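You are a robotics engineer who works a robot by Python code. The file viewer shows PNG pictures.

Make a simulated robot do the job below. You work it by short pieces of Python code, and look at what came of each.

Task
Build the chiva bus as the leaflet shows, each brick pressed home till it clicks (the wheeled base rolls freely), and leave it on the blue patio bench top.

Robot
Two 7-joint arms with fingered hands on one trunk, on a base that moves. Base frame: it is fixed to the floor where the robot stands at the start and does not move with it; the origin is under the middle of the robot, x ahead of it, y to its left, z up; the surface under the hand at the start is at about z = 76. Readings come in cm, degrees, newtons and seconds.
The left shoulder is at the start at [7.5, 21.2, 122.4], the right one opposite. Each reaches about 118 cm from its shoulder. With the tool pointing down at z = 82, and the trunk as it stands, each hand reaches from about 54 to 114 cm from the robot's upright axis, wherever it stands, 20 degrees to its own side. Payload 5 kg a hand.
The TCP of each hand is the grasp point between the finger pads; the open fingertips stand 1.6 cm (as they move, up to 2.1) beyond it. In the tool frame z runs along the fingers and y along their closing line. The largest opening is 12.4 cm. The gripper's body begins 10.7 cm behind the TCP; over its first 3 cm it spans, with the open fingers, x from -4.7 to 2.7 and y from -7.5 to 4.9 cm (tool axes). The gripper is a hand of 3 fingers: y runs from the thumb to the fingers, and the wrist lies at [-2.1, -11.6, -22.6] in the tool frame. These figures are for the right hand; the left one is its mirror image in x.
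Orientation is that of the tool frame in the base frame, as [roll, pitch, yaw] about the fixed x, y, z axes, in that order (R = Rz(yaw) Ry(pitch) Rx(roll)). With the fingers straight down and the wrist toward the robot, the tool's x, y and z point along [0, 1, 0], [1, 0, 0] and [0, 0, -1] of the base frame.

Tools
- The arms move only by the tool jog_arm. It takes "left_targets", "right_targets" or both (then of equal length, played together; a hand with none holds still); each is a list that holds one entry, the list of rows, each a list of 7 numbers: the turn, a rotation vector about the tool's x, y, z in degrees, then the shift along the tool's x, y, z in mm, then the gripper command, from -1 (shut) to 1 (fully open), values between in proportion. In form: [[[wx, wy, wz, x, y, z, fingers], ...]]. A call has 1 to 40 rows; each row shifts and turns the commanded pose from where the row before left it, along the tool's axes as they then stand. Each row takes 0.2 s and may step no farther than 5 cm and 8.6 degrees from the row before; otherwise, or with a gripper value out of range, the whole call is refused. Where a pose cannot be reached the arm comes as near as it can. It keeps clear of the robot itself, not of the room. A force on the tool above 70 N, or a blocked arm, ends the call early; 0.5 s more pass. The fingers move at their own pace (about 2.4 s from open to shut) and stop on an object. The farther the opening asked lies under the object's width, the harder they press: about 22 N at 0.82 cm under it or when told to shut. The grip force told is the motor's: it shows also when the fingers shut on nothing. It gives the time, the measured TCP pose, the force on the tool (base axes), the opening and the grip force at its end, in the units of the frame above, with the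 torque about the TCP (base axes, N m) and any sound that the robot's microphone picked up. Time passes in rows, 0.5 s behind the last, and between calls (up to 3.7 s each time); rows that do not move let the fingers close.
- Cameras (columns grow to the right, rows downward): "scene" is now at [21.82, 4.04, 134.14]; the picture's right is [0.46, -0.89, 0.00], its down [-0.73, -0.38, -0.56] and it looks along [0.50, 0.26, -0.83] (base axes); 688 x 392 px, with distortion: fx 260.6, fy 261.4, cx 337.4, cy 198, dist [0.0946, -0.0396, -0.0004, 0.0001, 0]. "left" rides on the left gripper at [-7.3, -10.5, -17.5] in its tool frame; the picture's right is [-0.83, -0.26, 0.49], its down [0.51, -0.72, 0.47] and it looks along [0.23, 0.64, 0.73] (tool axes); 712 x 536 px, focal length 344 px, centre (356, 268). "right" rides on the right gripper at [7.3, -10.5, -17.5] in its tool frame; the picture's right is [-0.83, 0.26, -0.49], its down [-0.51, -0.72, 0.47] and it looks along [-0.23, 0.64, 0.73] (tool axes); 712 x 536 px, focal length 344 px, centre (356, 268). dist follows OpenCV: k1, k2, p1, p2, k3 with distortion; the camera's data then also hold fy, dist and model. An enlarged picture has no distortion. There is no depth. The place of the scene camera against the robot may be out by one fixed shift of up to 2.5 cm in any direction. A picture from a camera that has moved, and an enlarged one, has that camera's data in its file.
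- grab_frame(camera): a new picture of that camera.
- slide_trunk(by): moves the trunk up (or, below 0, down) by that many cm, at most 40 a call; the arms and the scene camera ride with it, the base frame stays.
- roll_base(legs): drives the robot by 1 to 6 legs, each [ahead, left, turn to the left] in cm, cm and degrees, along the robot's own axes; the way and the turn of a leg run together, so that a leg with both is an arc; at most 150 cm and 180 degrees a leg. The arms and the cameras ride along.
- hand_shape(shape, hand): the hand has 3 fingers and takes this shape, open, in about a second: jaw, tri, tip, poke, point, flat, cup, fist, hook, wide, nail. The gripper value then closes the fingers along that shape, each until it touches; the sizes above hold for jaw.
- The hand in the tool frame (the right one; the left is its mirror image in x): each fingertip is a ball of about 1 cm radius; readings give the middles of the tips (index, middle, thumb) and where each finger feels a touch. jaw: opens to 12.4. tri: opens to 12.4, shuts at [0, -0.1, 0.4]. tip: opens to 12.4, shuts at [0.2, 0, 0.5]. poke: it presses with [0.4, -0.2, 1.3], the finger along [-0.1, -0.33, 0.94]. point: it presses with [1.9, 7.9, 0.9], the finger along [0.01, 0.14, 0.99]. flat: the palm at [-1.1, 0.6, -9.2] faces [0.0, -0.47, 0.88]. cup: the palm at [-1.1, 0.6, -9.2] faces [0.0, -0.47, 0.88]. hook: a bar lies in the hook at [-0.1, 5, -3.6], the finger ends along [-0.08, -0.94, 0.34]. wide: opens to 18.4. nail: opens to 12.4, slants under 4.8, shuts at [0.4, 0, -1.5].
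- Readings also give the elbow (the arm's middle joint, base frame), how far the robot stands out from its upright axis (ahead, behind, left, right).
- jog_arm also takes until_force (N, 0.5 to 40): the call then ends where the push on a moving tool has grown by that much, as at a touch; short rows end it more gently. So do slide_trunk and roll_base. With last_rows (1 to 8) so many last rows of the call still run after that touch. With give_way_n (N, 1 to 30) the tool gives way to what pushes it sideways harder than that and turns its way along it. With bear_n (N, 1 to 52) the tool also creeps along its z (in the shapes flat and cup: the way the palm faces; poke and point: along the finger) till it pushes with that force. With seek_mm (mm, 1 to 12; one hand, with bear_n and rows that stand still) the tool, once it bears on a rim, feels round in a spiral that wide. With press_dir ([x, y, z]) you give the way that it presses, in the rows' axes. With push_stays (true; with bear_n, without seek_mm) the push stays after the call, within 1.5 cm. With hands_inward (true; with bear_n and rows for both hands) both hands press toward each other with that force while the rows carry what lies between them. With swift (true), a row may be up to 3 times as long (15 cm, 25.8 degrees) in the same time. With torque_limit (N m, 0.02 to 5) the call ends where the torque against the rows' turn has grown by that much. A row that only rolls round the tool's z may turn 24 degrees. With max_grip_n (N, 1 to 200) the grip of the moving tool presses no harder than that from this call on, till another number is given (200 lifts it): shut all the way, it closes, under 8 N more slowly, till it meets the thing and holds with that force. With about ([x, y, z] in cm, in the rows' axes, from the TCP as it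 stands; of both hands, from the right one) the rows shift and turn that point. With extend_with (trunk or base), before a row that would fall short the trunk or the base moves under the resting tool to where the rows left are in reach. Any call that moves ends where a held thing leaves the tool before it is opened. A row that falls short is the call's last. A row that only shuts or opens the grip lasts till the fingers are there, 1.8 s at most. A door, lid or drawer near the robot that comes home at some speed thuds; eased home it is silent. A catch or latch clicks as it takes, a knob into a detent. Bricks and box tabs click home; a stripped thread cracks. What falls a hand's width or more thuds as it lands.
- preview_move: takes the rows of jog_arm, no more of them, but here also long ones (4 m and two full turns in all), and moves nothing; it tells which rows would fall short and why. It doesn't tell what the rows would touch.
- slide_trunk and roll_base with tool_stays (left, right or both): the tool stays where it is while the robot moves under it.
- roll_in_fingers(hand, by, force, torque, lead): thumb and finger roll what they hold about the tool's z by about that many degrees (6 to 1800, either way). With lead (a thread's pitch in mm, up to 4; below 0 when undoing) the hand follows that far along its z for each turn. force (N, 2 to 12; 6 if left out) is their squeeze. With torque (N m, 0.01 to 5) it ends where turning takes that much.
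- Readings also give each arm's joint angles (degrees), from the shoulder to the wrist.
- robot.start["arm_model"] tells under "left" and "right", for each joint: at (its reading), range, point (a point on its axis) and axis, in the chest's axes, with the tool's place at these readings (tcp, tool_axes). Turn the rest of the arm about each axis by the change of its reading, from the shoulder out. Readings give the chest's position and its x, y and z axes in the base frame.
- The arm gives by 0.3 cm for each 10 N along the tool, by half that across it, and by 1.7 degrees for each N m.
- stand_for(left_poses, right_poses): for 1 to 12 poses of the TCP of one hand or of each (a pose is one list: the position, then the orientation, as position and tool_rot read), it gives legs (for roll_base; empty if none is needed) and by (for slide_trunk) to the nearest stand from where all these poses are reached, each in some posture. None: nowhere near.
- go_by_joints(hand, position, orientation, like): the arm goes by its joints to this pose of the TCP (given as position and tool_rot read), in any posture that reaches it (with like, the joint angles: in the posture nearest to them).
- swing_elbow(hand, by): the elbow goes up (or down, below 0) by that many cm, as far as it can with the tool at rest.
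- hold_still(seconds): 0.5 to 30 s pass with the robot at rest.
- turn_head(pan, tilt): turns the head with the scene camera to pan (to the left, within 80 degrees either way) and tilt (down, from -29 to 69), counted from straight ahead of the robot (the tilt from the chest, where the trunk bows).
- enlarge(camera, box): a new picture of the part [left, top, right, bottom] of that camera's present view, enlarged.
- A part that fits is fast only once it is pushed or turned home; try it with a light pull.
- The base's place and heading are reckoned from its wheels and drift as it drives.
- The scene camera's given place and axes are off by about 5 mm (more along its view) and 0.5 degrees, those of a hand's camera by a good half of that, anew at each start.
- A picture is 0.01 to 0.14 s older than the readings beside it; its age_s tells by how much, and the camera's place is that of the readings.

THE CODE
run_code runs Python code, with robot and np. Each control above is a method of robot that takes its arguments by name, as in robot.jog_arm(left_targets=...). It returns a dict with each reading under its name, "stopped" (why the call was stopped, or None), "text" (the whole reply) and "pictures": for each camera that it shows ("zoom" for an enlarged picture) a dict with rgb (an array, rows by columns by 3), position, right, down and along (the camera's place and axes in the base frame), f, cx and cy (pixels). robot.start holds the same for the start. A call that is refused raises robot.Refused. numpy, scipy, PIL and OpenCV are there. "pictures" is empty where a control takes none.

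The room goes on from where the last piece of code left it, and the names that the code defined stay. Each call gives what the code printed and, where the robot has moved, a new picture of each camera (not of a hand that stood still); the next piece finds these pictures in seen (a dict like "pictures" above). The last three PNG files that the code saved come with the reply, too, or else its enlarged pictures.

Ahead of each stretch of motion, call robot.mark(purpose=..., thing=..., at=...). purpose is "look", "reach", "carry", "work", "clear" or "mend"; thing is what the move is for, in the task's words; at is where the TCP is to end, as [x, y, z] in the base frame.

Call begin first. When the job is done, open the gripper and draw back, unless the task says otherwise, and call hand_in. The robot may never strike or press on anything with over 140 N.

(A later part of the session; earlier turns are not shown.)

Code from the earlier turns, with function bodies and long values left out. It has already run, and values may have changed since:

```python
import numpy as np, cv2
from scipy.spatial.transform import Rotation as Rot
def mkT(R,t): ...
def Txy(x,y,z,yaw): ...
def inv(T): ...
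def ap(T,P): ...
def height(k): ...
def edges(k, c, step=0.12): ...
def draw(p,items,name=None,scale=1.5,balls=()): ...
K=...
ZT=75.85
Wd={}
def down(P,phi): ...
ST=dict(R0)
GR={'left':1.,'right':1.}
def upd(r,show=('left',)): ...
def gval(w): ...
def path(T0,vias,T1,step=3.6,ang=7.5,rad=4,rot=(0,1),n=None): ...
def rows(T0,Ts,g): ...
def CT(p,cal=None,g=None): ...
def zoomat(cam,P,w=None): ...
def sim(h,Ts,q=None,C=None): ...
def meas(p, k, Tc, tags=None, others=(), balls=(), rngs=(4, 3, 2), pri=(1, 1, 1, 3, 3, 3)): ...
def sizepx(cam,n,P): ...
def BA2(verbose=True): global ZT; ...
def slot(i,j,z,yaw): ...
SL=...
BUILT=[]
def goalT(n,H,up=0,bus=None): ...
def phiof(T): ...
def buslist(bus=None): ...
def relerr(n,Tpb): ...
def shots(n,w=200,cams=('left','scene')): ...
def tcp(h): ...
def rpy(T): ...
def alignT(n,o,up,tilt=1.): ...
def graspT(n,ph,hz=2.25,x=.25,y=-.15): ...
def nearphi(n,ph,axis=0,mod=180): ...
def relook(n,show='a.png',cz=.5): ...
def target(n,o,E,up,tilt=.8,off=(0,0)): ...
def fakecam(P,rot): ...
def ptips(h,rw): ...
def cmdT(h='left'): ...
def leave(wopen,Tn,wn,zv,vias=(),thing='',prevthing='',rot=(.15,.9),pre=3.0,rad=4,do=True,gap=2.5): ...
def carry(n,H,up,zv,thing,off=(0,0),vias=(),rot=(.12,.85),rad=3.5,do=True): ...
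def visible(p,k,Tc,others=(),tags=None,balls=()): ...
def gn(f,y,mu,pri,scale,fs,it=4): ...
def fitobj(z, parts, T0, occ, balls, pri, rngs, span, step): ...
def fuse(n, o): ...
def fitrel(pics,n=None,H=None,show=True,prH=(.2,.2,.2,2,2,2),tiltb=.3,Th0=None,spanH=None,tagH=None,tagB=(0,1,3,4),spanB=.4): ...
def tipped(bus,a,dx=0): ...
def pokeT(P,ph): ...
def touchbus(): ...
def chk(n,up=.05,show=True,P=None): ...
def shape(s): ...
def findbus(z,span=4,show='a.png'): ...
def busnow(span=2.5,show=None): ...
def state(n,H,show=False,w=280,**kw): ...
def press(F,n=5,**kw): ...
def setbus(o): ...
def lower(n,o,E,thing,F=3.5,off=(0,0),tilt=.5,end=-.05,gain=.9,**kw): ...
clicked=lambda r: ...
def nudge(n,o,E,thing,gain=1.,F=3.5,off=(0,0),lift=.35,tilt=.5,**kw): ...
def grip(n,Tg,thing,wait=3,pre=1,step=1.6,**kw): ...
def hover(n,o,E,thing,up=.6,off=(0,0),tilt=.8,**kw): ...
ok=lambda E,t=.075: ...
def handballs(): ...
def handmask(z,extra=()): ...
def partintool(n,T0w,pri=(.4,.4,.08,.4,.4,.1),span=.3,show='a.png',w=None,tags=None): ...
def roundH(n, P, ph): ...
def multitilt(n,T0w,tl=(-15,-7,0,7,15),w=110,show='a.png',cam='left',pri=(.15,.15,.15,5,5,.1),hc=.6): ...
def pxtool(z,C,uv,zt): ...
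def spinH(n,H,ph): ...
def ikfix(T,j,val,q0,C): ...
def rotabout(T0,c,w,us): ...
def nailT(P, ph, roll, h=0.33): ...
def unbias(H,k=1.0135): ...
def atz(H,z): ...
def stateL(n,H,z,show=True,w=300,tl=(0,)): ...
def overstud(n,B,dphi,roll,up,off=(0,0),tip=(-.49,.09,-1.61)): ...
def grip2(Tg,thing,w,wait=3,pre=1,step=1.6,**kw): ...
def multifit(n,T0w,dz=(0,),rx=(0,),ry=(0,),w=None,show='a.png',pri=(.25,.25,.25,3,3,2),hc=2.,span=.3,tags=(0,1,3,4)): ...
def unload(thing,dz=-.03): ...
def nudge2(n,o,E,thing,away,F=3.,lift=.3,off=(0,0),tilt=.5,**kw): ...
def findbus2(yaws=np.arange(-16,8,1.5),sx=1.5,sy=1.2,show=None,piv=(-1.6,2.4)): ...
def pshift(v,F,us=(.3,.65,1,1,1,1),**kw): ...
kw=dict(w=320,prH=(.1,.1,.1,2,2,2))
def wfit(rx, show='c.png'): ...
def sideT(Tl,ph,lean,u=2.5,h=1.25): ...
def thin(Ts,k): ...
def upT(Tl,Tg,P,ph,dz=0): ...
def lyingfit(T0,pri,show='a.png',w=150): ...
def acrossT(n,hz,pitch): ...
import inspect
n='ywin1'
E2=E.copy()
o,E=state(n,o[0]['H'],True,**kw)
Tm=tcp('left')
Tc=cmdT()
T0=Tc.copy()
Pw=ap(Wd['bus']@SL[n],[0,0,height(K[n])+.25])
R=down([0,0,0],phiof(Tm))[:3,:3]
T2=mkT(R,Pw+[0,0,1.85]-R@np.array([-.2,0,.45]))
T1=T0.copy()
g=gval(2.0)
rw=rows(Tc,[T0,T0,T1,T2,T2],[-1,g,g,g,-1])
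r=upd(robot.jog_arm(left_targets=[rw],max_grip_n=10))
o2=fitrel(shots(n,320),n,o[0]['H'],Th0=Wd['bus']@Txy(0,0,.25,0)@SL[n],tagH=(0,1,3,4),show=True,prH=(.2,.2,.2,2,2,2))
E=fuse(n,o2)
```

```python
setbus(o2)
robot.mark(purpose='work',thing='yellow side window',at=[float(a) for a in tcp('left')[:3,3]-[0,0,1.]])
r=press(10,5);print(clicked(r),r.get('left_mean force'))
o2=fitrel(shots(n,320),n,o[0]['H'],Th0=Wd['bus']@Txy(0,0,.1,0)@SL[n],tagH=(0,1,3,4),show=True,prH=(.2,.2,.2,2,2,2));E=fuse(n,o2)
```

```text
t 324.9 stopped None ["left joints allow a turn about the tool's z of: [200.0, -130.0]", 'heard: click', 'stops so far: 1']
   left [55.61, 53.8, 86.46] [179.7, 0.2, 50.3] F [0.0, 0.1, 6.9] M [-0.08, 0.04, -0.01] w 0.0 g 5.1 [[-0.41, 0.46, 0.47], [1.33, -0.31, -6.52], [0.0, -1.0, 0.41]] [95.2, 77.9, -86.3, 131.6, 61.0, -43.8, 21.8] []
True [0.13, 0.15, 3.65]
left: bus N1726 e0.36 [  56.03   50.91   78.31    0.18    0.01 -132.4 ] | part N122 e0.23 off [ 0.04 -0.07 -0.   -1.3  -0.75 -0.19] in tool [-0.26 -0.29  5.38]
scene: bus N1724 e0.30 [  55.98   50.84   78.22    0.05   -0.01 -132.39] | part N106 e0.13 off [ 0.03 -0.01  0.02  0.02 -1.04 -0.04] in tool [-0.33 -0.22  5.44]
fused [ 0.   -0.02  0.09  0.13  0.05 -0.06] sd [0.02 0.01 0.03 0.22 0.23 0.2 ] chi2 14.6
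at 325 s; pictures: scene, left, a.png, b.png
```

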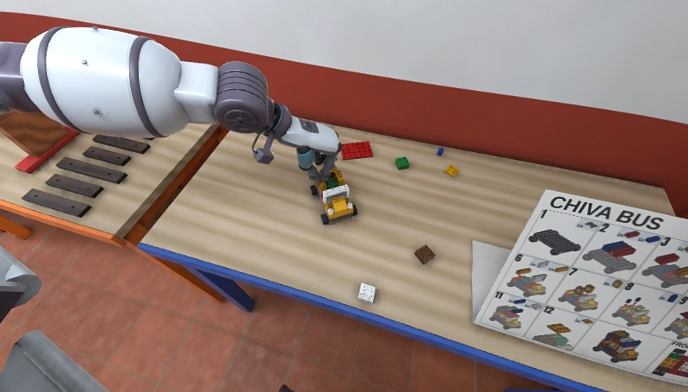

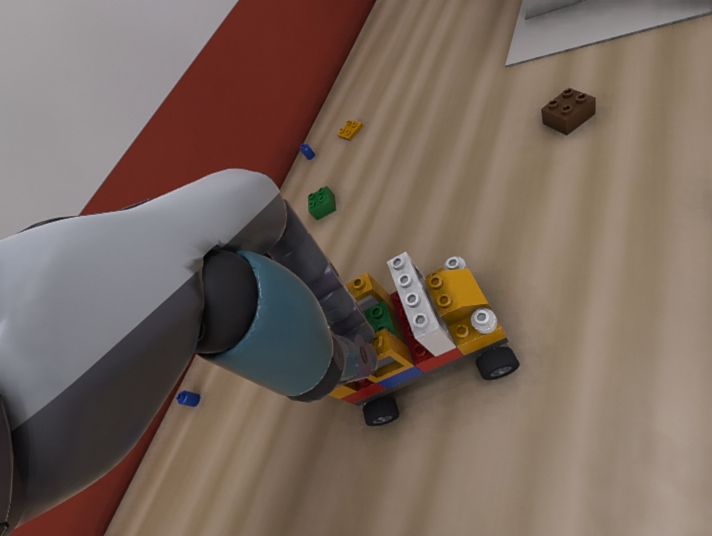

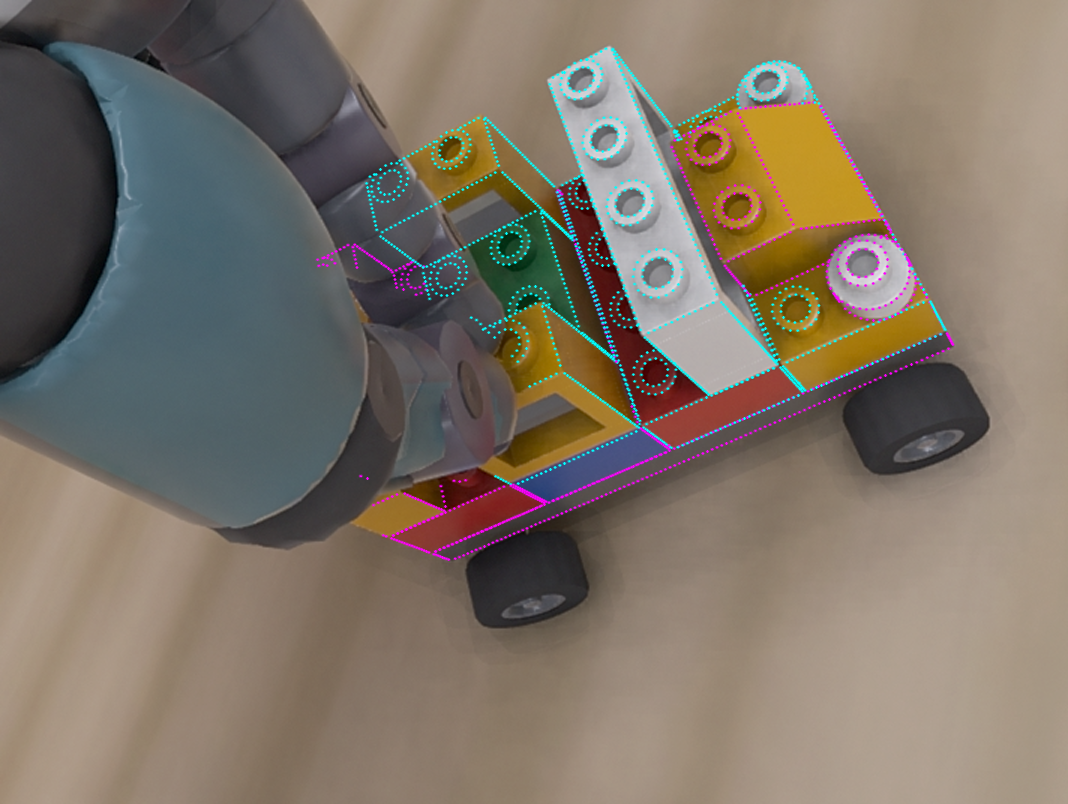

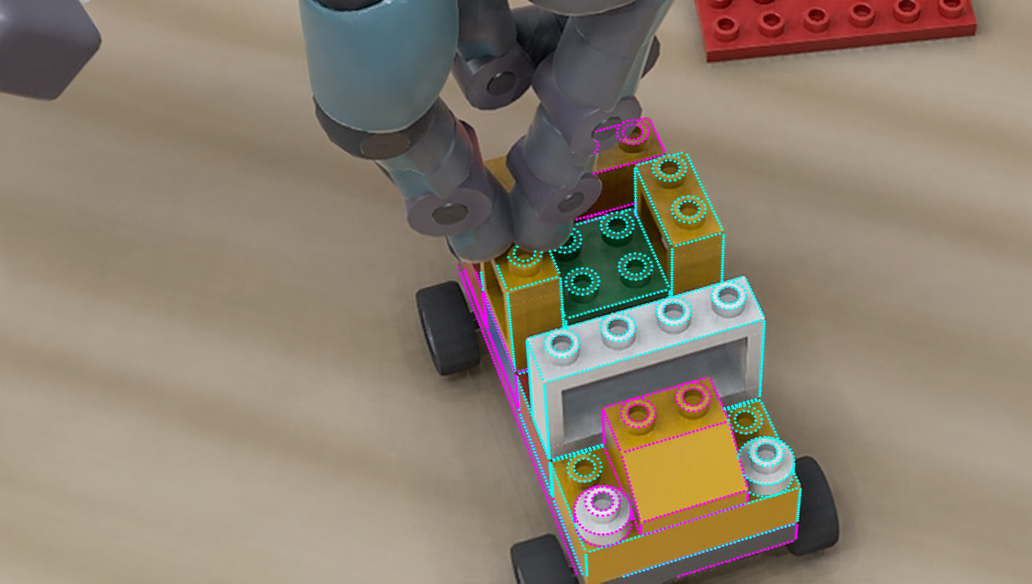

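```python
BUILT.append('ywin1');setbus(o2);o=o2
print({k:(K[k],SL[k][:3,3]) for k in SL if k not in BUILT or k.startswith('wr')})
print(rpy(Wd['bus']))
```

```text
{'wr1': (('q', 1, 1), array([5.6 , 2.4 , 2.88])), 'wr2': (('q', 1, 1), array([ 5.6 , -2.4 ,  2.88])), 'cyl1': (('r', 1, 1), array([-5.6, -2.4,  4.8])), 'cyl2': (('r', 1, 1), array([-5.6,  2.4,  4.8])), 'roof': (('p', 6, 4), array([-1.6 ,  0.  ,  6.72])), 'brown': (('b', 2, 2), array([-4.8 , -1.6 ,  7.36])), 'green2': (('b', 2, 2), array([-4.8 ,  1.6 ,  7.36])), 'white': (('b', 2, 2), array([0.  , 0.  , 7.36])), 'blue14': (('b', 4, 1), array([2.4 , 0.  , 7.36])), 'yplate': (('p', 2, 2), array([-4.8 ,  0.  ,  9.28]))}
[  56.02   50.91   78.13    0.      0.   -132.4 ]
at 325 s; pictures: none, as the robot has not moved
```

```python
SL['cyl1'],SL['cyl2']=SL['cyl2'],SL['cyl1']
PAD=np.array([-.18,-.1,.45])
def leanT(P,ph,roll,h,pitch=0):
    R=down([0,0,0],ph)[:3,:3]@Rot.from_rotvec(np.radians([0,roll,0])).as_matrix()@Rot.from_rotvec(np.radians([pitch,0,0])).as_matrix()
    return mkT(R,np.array([P[0],P[1],ZT+h])-R@PAD)
n='cyl1'
for ph,ro in((-78,0),(-78,8),(-78,13),(-70,13),(-85,13)):
    Tg=leanT(Wd[n][:3,3],ph,ro,1.52);print(ph,ro,Tg[:3,2].round(2));leave(None,Tg,3.0,91,do=False) if (ph,ro)==(-78,13) else sim('left',path(tcp('left'),[],Tg))
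z=zoomat('left',Wd[n][:3,3]+[0,0,1],160);from PIL import Image;Image.fromarray(z['rgb']).save('a.png')
```

```text
-78 0 [ 0. -0. -1.]
left leaf (36.8, 'hand', 0) wall (-3.5, 'fore', 9) err 0.0 q [ 93.  53. -76.  68. 115. -65. -76.] elbow [ 36.55  86.43 110.2 ]
-78 8 [ 0.14  0.03 -0.99]
left leaf (36.8, 'hand', 0) wall (-0.3, 'fore', 9) err 0.0 q [ 91.  57. -77.  75. 113. -56. -77.] elbow [ 34.02  88.47 110.71]
-78 13 [ 0.22  0.05 -0.97]
  cmd-meas [-0.07  0.11 -0.38] [ 0.27 -0.07 -0.07] 5
left leaf (35.9, 'hand', 0) wall (1.4, 'palm', 9) err 0.0 q [ 88.  59. -74.  79. 109. -52. -77.] elbow [ 32.29  89.41 110.15]
every row is in reach
left fingertips at the last pose, as now bent (base frame): [[79.3, 67.2, 77.4], [79.2, 68.0, 84.6], [79.3, 68.8, 77.5]]
-70 13 [ 0.21  0.08 -0.97]
left leaf (36.8, 'hand', 0) wall (1.7, 'hand', 9) err 0.0 q [ 91.  61. -79.  83. 106. -45. -67.] elbow [ 31.69  90.21 111.56]
-85 13 [ 0.22  0.02 -0.97]
left leaf (36.8, 'hand', 0) wall (0.3, 'fore', 9) err 0.0 q [ 91.  58. -76.  76. 114. -56. -86.] elbow [ 33.46  88.82 110.64]
at 325 s; pictures: scene, a.png
```

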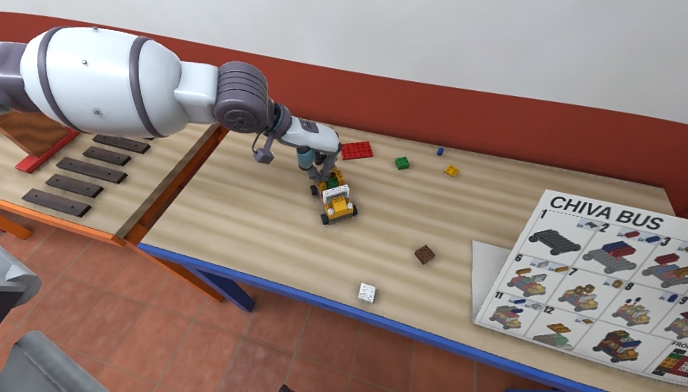

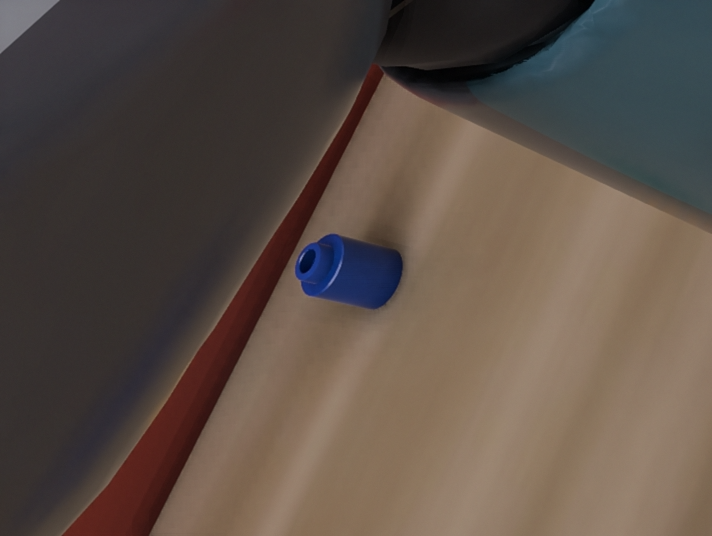

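```python
def onplane(z,u,v,zz):
    d=np.array(z['along'])+np.array(z['right'])*(u-z['cx'])/z['f']+np.array(z['down'])*(v-z['cy'])/z['f'];o_=np.array(z['position']);return o_+d*(zz-o_[2])/d[2]
for u,v in((383,72),(270,297),(150,535)):
    P=onplane(z,u,v,ZT);print(P,P@[.98,.2,0])
for ph,ro in((-60,13),(-65,13),(-60,10),(-50,13)):
    Tg=leanT(Wd[n][:3,3],ph,ro,1.52);print(ph,ro);sim('left',path(tcp('left'),[],Tg))
```

```text
[84.63 63.91 75.89] 95.71683818710913
[83.3  70.3  75.89] 95.69594741524035
[82.06 76.39 75.89] 95.69557956146765
-60 13
left leaf (36.8, 'hand', 0) wall (1.7, 'hand', 9) err 0.0 q [ 92.  62. -81.  86.  97. -39. -50.] elbow [ 30.93  90.84 112.25]
-65 13
left leaf (36.8, 'hand', 0) wall (1.7, 'hand', 9) err 0.0 q [ 91.  61. -80.  84. 102. -42. -59.] elbow [ 31.26  90.56 111.9 ]
-60 10
left leaf (36.8, 'hand', 0) wall (1.4, 'hand', 9) err 0.0 q [ 92.  61. -80.  84. 101. -42. -52.] elbow [ 31.5   90.43 111.95]
-50 13
left leaf (36.8, 'hand', 0) wall (1.6, 'hand', 9) err 0.0 q [ 93.  63. -83.  90.  85. -36. -31.] elbow [ 30.5   91.21 112.77]
at 325 s; pictures: none, as the robot has not moved
```

```python
Tg=leanT(Wd[n][:3,3],-66,13,1.52)
r=leave(None,Tg,3.0,90.5,thing='blue round brick',pre=3.0)
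dz=relook(n);print(dz);busnow(show='b.png');print(rpy(Wd['bus']))
```

```text
cmd-meas [-0.07  0.11 -0.38] [ 0.27 -0.07 -0.07] 5
left leaf (35.9, 'hand', 0) wall (1.7, 'hand', 9) err 0.0 q [ 89.  61. -76.  84. 101. -44. -60.] elbow [ 31.09  90.4  111.01]
t 327.9 stopped None ["left joints allow a turn about the tool's z of: [140.0, -200.0]", 'stops so far: 1']
   left [79.46, 67.58, 80.79] [-180.0, -13.3, 24.0] F [0.2, -0.6, -0.7] M [-0.03, 0.03, 0.01] w 2.94 g 0.0 [[-0.24, 2.42, 0.52], [1.28, -0.34, -5.76], [-0.03, -2.59, 0.45]] [94.2, 62.4, -80.2, 86.2, 102.7, -44.1, -58.6] []
  elbow [31.27, 91.09, 113.22] err [ 0.06 -0.13  0.29]
cyl1 118 0.45 moved [ 0.26 -0.03 -0.04] -0.02
-0.04059390543392283
[array([364.73,   0.1 ,   0.  ,   0.  ]), array([327.11,   0.1 ,   0.  ,   1.2 ])] [array([245.81,  -1.5 ,   0.  ,   0.  ])]
scene: bus N2258 e0.28 [  55.95   50.8    78.2     0.07   -0.03 -132.36]
bus [  55.96   50.81   78.13    0.      0.   -132.36]
[  55.96   50.81   78.13    0.      0.   -132.36]
at 328 s; pictures: scene, left, a.png
```

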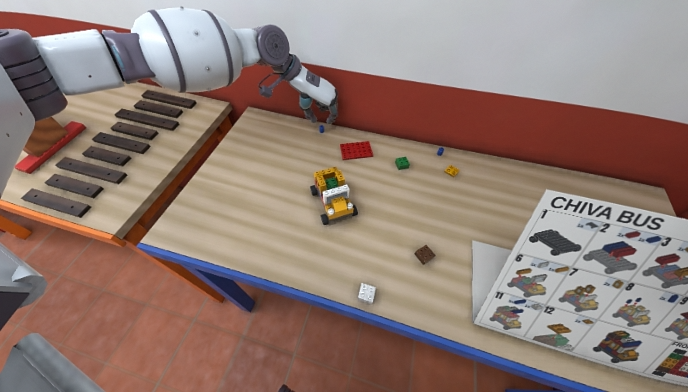

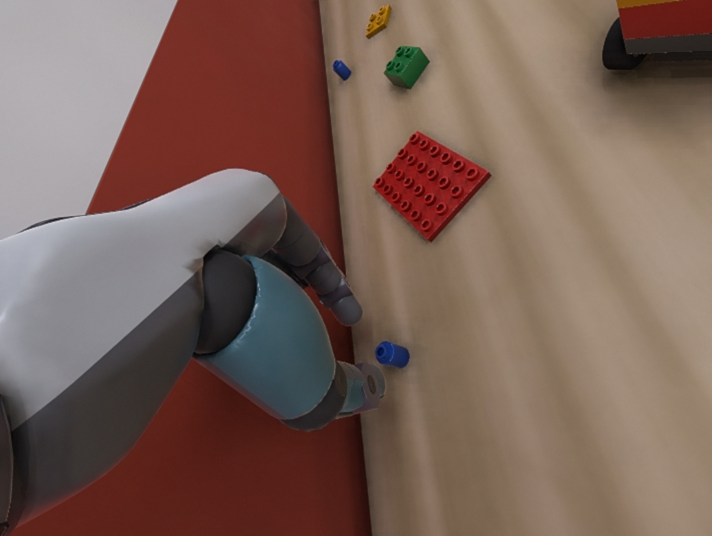

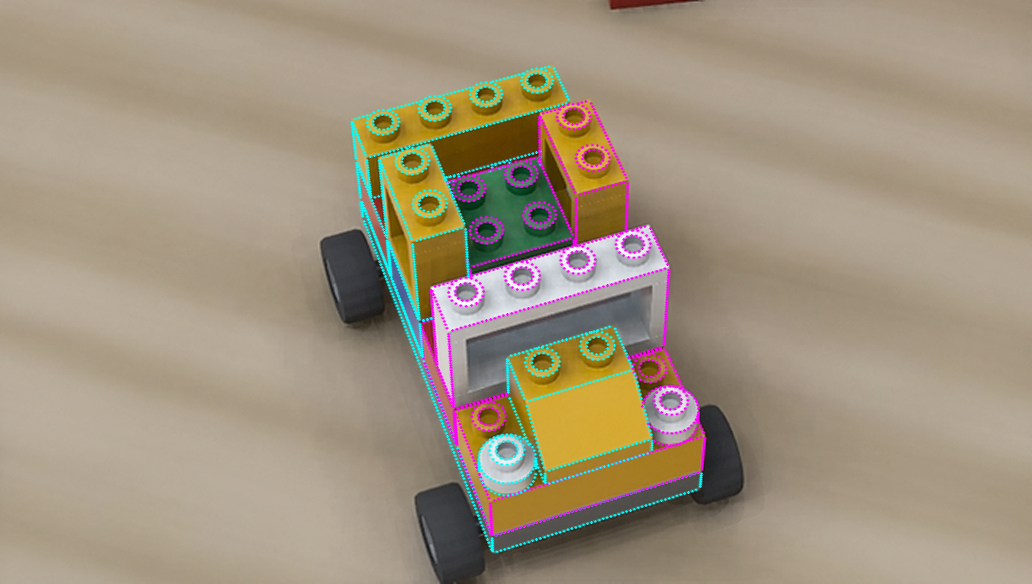

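```python
Tg=leanT(Wd[n][:3,3],-66,13,1.5)
r=grip(n,Tg,'blue round brick',max_grip_n=12,wait=4)
print(tcp('left')[:3,3]-Tg[:3,3])
H=multitilt(n,Wd[n],tl=(-7,0,7),w=130);print(H[:3,3],(tcp('left')@H)[:3,:], H[:3,2])
```

```text
t 331.0 stopped None ["left joints allow a turn about the tool's z of: [140.0, -20.0]", 'stops so far: 1']
   left [79.57, 67.76, 77.82] [179.9, -13.2, 24.0] F [0.5, -0.3, 4.4] M [-0.08, -0.05, 0.0] w 1.01 g 11.6 [[-0.23, 1.4, 0.53], [1.16, -0.42, -6.89], [-0.04, -1.51, 0.43]] [92.1, 61.0, -81.0, 83.7, 104.0, -41.9, -61.3] [('left_touch', [[-0.32, 1.07, 0.75], None, [-0.11, -0.72, 0.25]])]
[ 0.01 -0.05 -0.03]
0.37 0 0 55 0.19 [-22.6    3.73  -7.29  -0.6    3.35 144.29] [-0.6   0.02  1.93]
0.34 7 0 60 0.53 [-22.62   3.66  -7.22   0.79   4.1  144.3 ] [-0.59 -0.04  1.86]
0.32 0 -7 47 0.41 [-22.49   3.41  -6.78   7.08  -5.23 143.98] [-0.7  -0.23  1.38]
0.32 7 7 49 0.26 [-22.56   3.59  -7.33  -4.68   9.61 144.  ] [-0.7  -0.09  1.95]
[-0.6   0.02  1.93] [[ 0.98 -0.21  0.03 79.56]
 [ 0.21  0.98 -0.03 67.6 ]
 [-0.02  0.04  1.   75.82]] [ 0.24  0.04 -0.97]
at 331 s; pictures: scene, left, a.png
```

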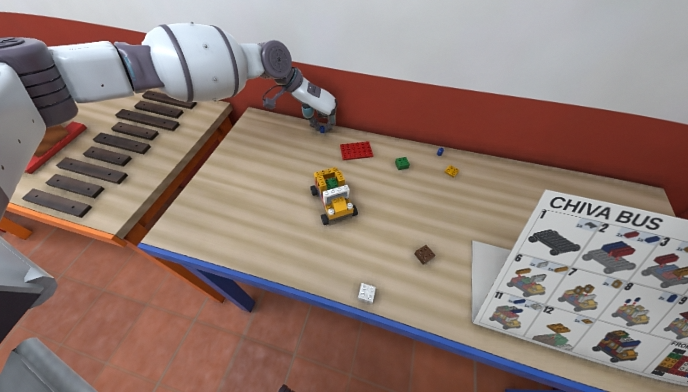

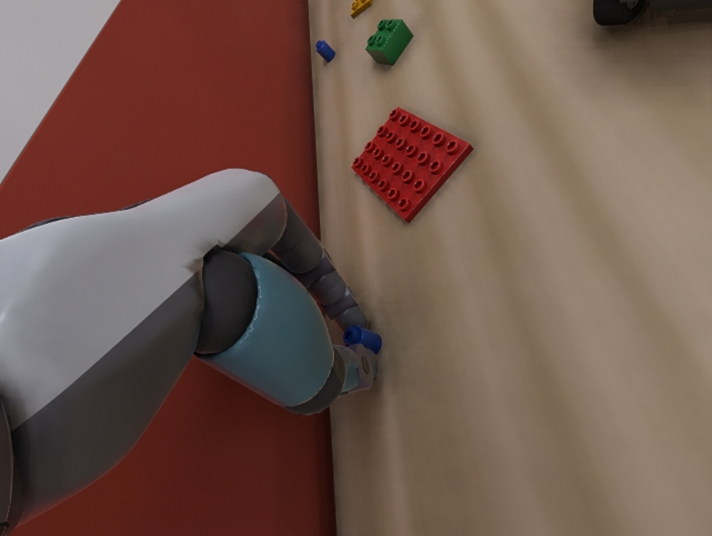

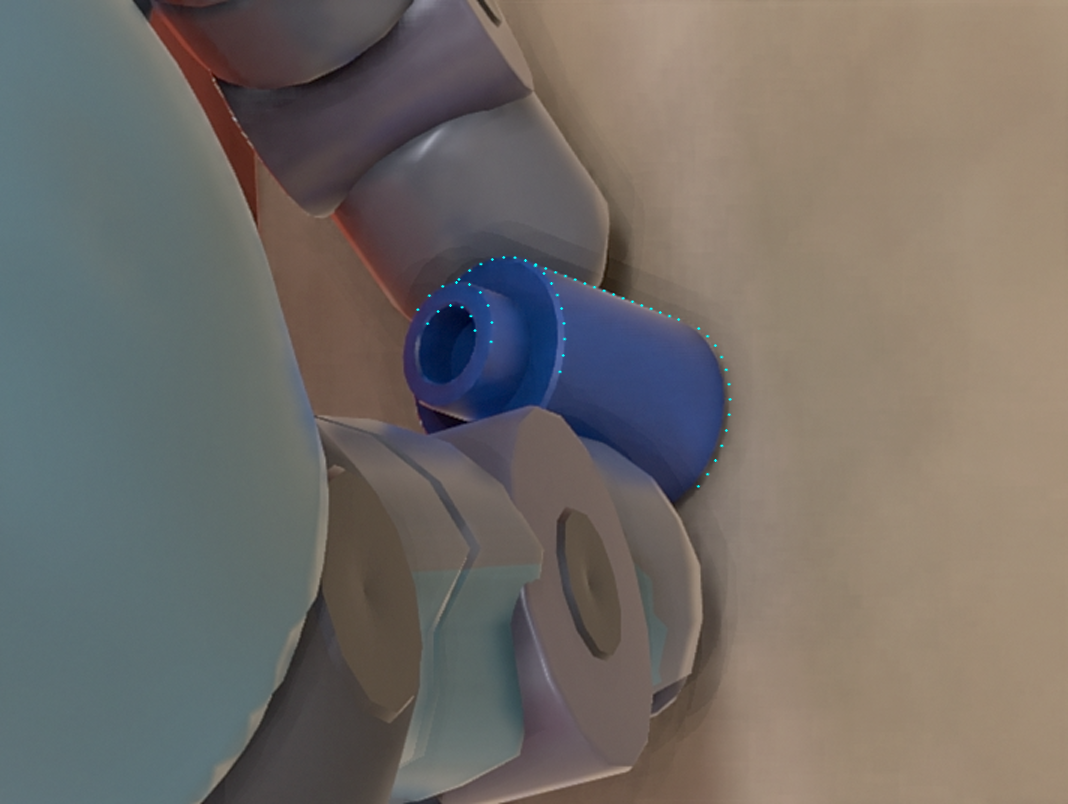

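```python
H=spinH(n,H,-80)
r=carry(n,H,1.1,87.8,'blue round brick',rad=3.)
kw=dict(w=260,prH=(.15,.15,.15,4,4,.1),tagH=None)
o,E=state(n,H,True,**kw)
```

```text
cmd-meas [-0.04  0.18 -0.18] [ 0.05 -0.39  0.09] 6
left leaf (36.0, 'hand', 10) wall (1.5, 'hand', 0) err 0.0 q [ 90.  72. -78. 119.  92. -42. -46.] elbow [ 23.79  94.61 115.29]
phi -80.00000000000001 12
t 334.1 stopped None ["left joints allow a turn about the tool's z of: [170.0, -170.0]", 'stops so far: 1']
   left [61.48, 53.59, 85.96] [177.7, -13.8, 10.5] F [0.9, -0.1, -0.8] M [0.0, 0.0, 0.0] w 1.0 g 11.4 [[-0.23, 1.4, 0.53], [1.22, -0.39, -7.06], [-0.04, -1.51, 0.43]] [95.8, 72.8, -82.8, 120.0, 92.5, -41.5, -44.8] [('left_touch', [[-0.31, 0.75, 0.52], None, [-0.23, -0.68, 0.31]])]
  elbow [24.03, 94.99, 115.88] err [ 0.   -0.04  0.03]
left: bus N1447 e0.45 [  56.07   50.86   78.3     0.17   -0.05 -132.44] | part N61 e0.57 off [ 0.12  0.11  0.84 -1.38  0.23  0.06] in tool [-0.54  0.1   2.07]
scene: bus N1351 e0.27 [  55.88   50.76   78.27    0.09   -0.1  -132.38] | part N61 e0.38 off [-0.21 -0.06  0.75  0.76  0.4  -0.01] in tool [-0.61 -0.17  2.18]
fused [ 0.15 -0.18  1.18  0.29  0.27  0.02] sd [0.02 0.02 0.02 0.27 0.21 0.25] chi2 28.3
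at 334 s; pictures: scene, left, a.png, b.png
```

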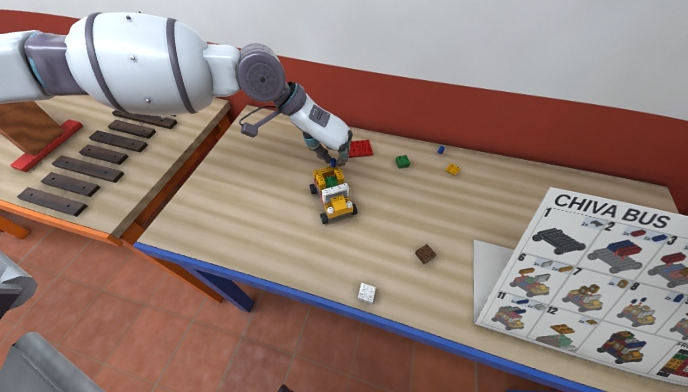

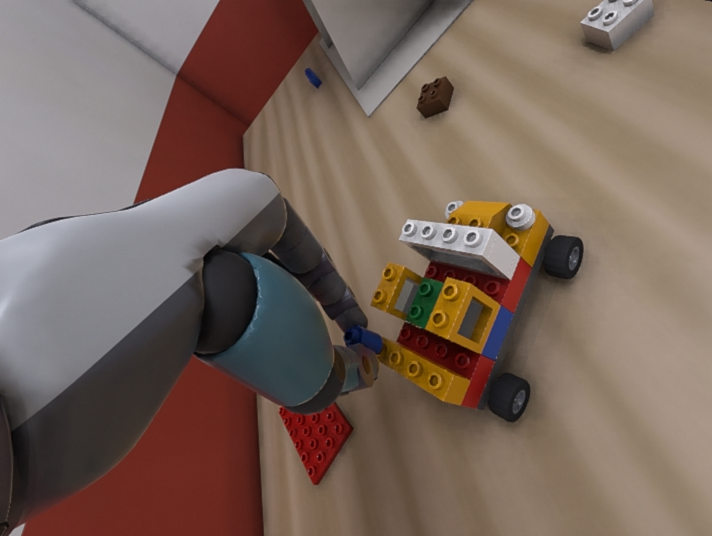

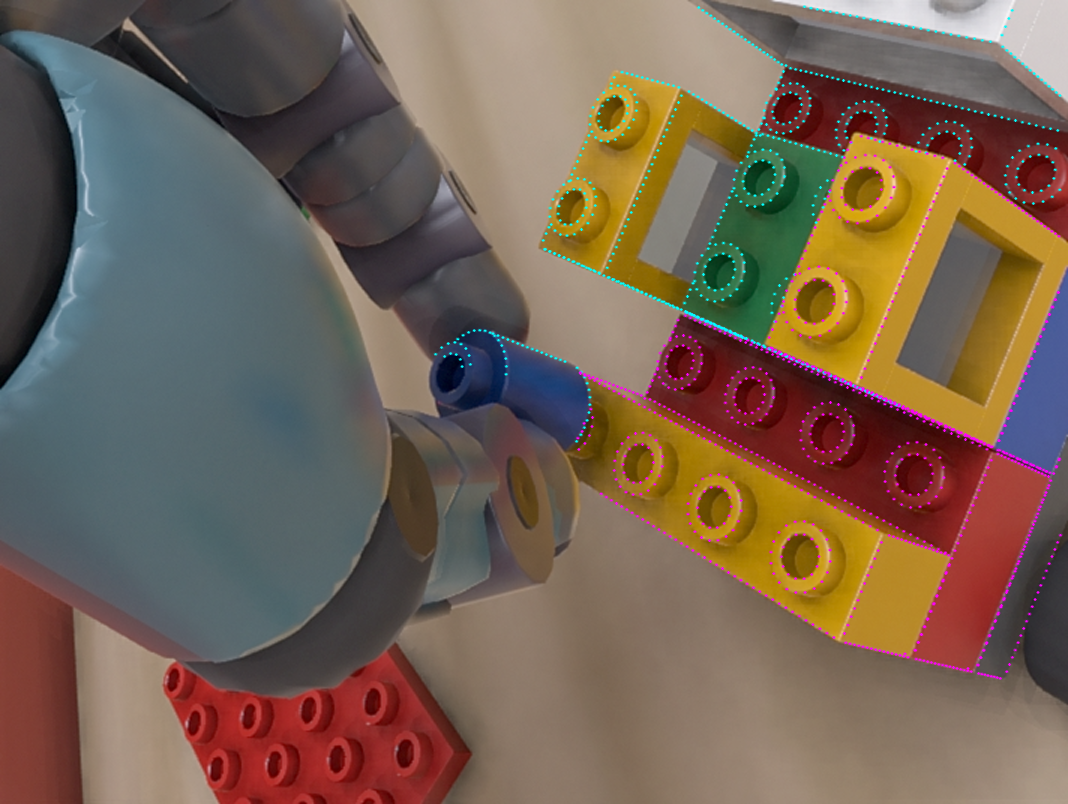

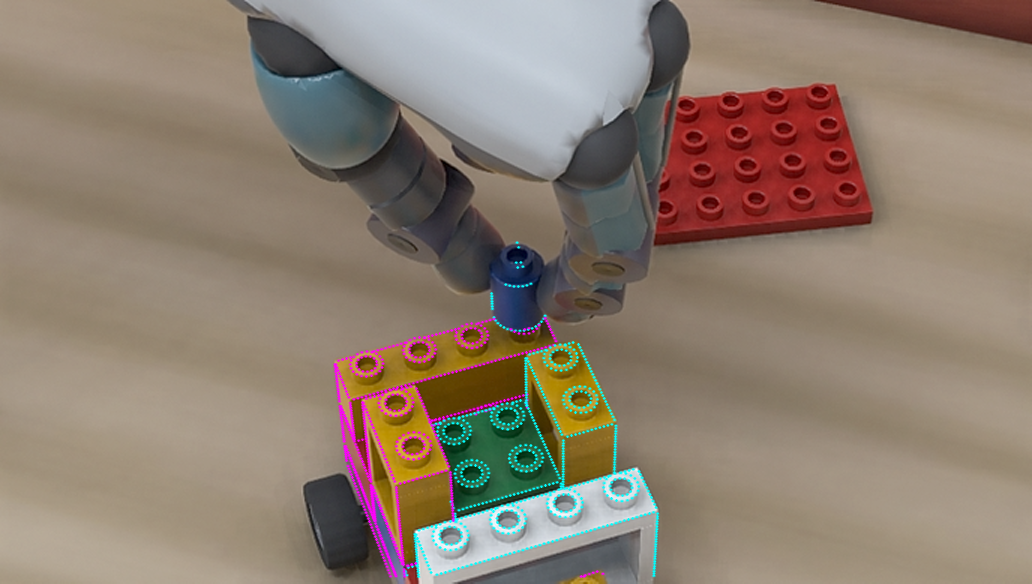

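```python
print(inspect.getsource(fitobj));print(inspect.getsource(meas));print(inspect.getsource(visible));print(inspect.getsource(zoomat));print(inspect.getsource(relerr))
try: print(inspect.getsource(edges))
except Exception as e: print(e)
P=(tcp('left')@H)[:3,3]+[0,0,.7]
for c,nm in(('left','a.png'),('scene','b.png')):
    z=zoomat(c,P,90 if c=='left' else 50);im=(255*(z['rgb']/255.)**.6).astype(np.uint8);Image.fromarray(im).save(nm)
```

```text
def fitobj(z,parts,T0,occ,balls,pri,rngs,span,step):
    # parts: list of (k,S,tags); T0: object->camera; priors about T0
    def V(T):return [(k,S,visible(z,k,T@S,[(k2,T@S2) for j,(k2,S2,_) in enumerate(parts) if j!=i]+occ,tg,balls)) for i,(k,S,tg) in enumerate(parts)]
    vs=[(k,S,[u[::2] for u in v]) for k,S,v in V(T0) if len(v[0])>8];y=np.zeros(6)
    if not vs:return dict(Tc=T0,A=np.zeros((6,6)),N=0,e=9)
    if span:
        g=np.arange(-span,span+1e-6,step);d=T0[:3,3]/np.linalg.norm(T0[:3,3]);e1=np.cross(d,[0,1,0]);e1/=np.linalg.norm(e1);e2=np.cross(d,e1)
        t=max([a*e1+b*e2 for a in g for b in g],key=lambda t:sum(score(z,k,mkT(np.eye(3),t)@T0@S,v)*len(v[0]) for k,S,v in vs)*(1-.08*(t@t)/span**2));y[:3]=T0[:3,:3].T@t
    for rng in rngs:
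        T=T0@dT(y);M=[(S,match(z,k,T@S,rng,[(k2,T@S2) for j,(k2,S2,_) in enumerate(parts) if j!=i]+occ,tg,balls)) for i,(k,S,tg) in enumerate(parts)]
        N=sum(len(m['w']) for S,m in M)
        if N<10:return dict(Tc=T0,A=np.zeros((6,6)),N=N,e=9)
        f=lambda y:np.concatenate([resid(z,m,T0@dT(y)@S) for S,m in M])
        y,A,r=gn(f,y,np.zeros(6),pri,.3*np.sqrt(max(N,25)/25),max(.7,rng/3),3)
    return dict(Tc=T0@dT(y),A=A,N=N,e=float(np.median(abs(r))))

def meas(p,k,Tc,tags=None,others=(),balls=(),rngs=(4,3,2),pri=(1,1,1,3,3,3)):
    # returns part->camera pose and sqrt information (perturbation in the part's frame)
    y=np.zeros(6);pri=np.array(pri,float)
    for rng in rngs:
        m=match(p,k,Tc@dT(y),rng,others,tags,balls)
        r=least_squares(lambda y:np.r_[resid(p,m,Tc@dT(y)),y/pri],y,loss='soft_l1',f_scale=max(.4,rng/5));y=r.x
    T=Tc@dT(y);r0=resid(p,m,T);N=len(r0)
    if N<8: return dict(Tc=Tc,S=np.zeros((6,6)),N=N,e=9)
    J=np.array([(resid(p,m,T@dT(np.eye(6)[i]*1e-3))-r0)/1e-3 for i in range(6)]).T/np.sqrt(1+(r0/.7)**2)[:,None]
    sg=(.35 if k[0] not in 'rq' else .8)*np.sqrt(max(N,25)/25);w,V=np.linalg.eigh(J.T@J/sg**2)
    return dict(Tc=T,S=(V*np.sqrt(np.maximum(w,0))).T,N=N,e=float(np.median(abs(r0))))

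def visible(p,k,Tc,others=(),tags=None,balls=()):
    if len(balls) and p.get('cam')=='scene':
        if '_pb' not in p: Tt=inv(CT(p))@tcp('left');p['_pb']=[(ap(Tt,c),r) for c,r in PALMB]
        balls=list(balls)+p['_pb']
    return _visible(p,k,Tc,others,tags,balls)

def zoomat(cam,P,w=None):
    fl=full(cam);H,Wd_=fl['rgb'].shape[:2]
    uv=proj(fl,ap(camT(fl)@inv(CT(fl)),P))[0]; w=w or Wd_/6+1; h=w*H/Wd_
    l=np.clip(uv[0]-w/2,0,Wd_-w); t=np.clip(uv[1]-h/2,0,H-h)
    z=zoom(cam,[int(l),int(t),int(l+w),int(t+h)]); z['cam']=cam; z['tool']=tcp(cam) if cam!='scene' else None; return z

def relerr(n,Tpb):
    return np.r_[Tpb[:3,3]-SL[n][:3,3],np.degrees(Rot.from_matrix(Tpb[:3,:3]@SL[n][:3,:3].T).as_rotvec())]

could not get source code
at 334 s; pictures: a.png, b.png
```

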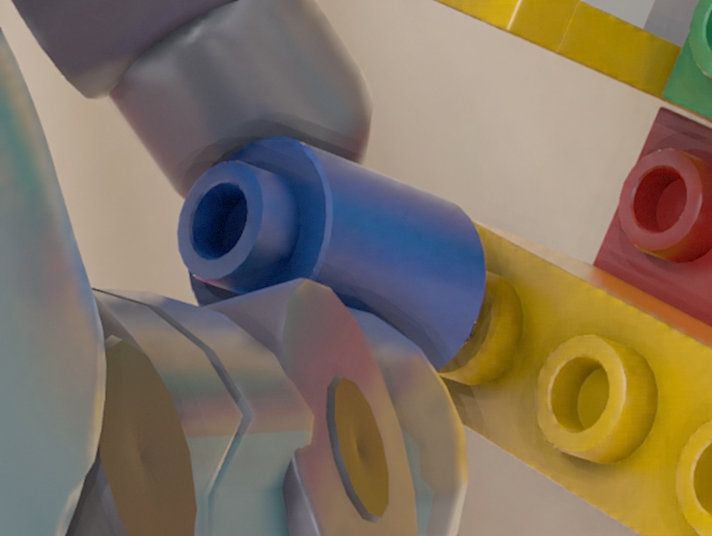

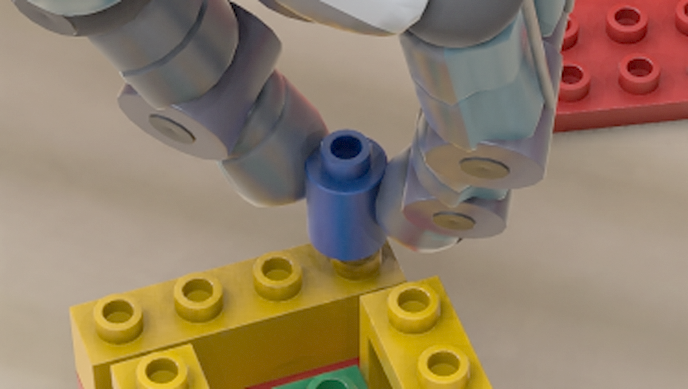

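```python
def stateR(n,H,show=True,w=240,sc=.72):
    o=fitrel(shots(n,w),n,H,tagH=None,show=False,prH=(.15,.15,.15,4,4,.1));Bf,Bt=handballs()
    for d,nm in zip(o,('a.png','b.png')):
        z=d['z'];Ci=inv(CT(z));Tt=Ci@tcp('left');L=z['cam']=='left';Tb=d['mb']['Tc']
        bl=[(ap(Tt,c),r*sc) for c,r in Bt] if L else []
        occ=[(K[a],Tb@SL[a]) for a in BUILT]
        m=fitobj(z,[(K[n],np.eye(4),None)],Tt@H,occ,bl,(.2,.2,.2,4,4,.1),(4,3,2,2),.12 if L else .36,.02 if L else .04);d['mh']=m;d['part']=CT(z)@m['Tc']
        if L:H=inv(Tt)@m['Tc'];d['H']=H
        print('  ',z['cam'],m['N'],round(m['e'],2),relerr(n,inv(Tb)@m['Tc']),(inv(Tt)@m['Tc'])[:3,3])
        if show:draw(z,[(K[n],m['Tc'])]+occ,nm,balls=bl)
    return o,fuse(n,o)
o,E=stateR(n,H)
```

```text
left: bus N1310 e0.50 [  56.08   50.86   78.29    0.18   -0.01 -132.45] | part N63 e0.38 off [ 0.11  0.12  0.85 -0.15  0.85  0.06] in tool [-0.52  0.11  2.08]
scene: bus N1350 e0.27 [  55.88   50.76   78.27    0.09   -0.1  -132.38] | part N61 e0.34 off [-0.2  -0.06  0.76  1.04  0.57 -0.02] in tool [-0.61 -0.16  2.16]
   left 75 0.26 [0.12 0.05 0.94 0.91 0.96 0.06] [-0.55  0.06  1.98]
   scene 112 0.41 [-0.16 -0.07  0.81  1.82  1.21 -0.02] [-0.63 -0.15  2.11]
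fused [ 0.15 -0.17  1.17  1.56  1.06  0.02] sd [0.02 0.02 0.02 0.24 0.2  0.25] chi2 18.3
at 334 s; pictures: a.png, b.png
```

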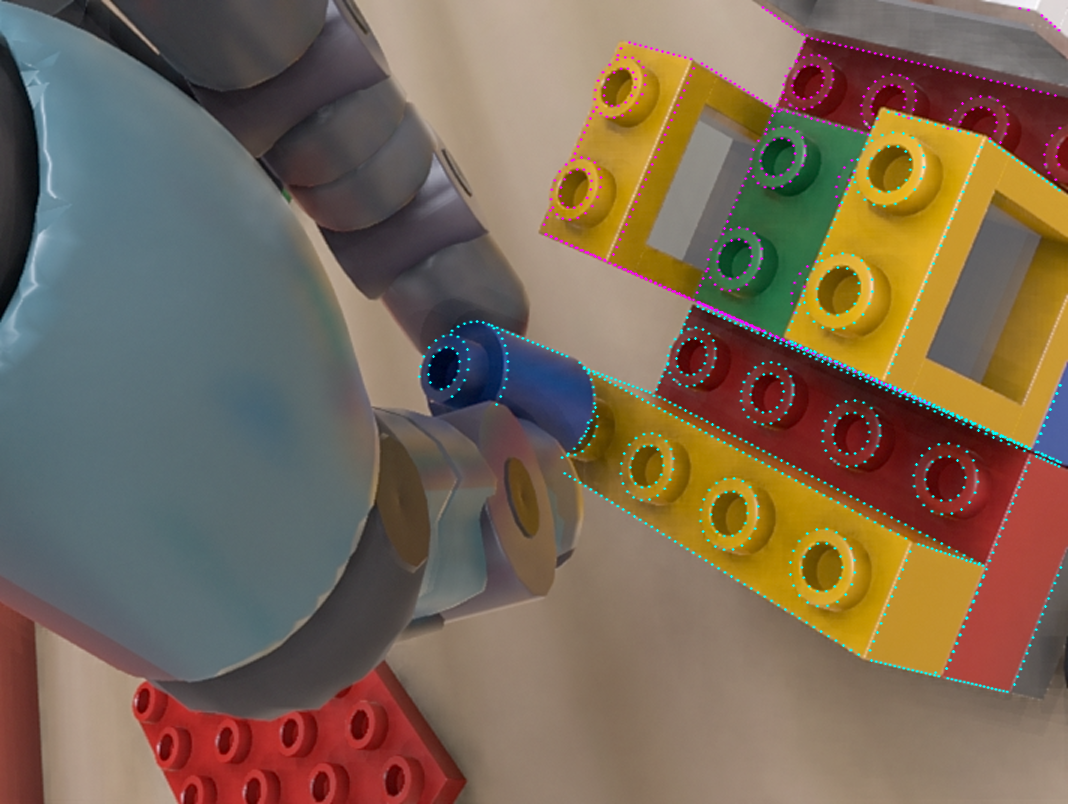

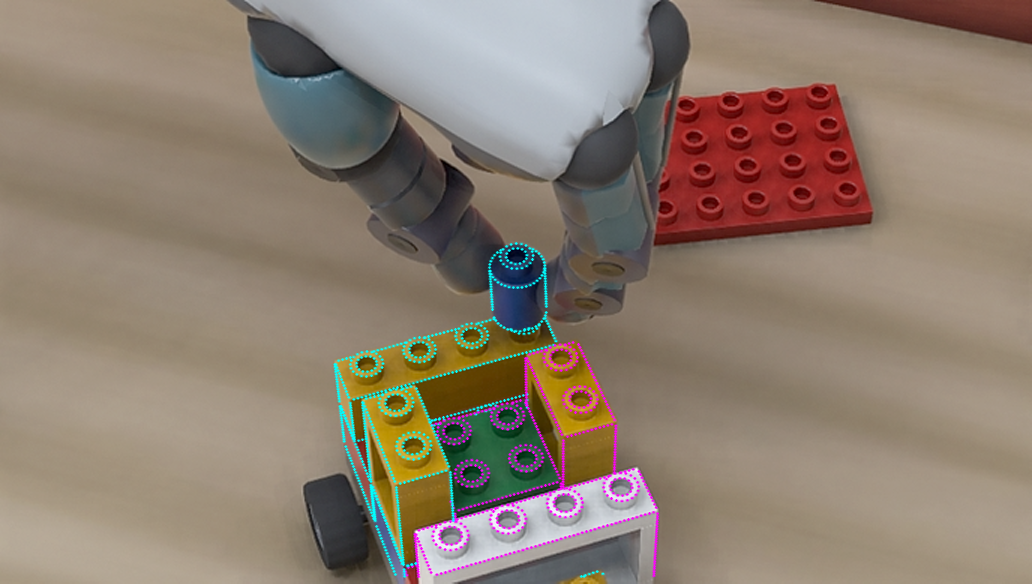

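```python
_state=state
def state(n,H,show=False,w=280,**kw):
    if K[n][0]=='r':return stateR(n,H,show)
    return _state(n,H,show,w,**kw)
o,E=hover(n,o,E,'blue round brick',up=.62,tilt=.7,show=True)
```

```text
t 335.3 stopped None ["left joints allow a turn about the tool's z of: [170.0, -170.0]", 'stops so far: 1']
   left [61.93, 53.48, 85.42] [177.7, -12.7, 10.7] F [0.0, -0.1, -0.9] M [-0.01, 0.02, -0.02] w 0.97 g 12.3 [[-0.21, 1.61, 0.55], [1.22, -0.39, -7.06], [-0.07, -1.37, 0.23]] [95.6, 72.0, -82.7, 118.8, 93.4, -42.3, -45.2] [('left_touch', [[-0.32, 0.91, 0.6], None, [-0.24, -0.6, 0.29]])]
left: bus N1234 e0.52 [  56.04   50.9    78.27   -0.08   -0.26 -132.23] | part N59 e0.22 off [ 0.09  0.29  0.41  0.31 -0.48 -0.  ] in tool [-0.64  0.11  1.96]
scene: bus N1339 e0.27 [  55.89   50.76   78.26    0.08   -0.08 -132.4 ] | part N71 e0.39 off [-0.2   0.16  0.26 -0.91 -0.74  0.17] in tool [-0.71 -0.04  2.08]
   left 66 0.21 [ 0.08  0.3   0.4   0.28 -0.47 -0.  ] [-0.64  0.12  1.98]
   scene 104 0.37 [-0.25  0.19  0.21  0.48 -0.11  0.18] [-0.67 -0.05  2.14]
fused [ 0.08  0.1   0.59  0.56 -0.48  0.08] sd [0.02 0.02 0.02 0.24 0.2  0.25] chi2 17.2
at 335 s; pictures: scene, left, a.png, b.png
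```

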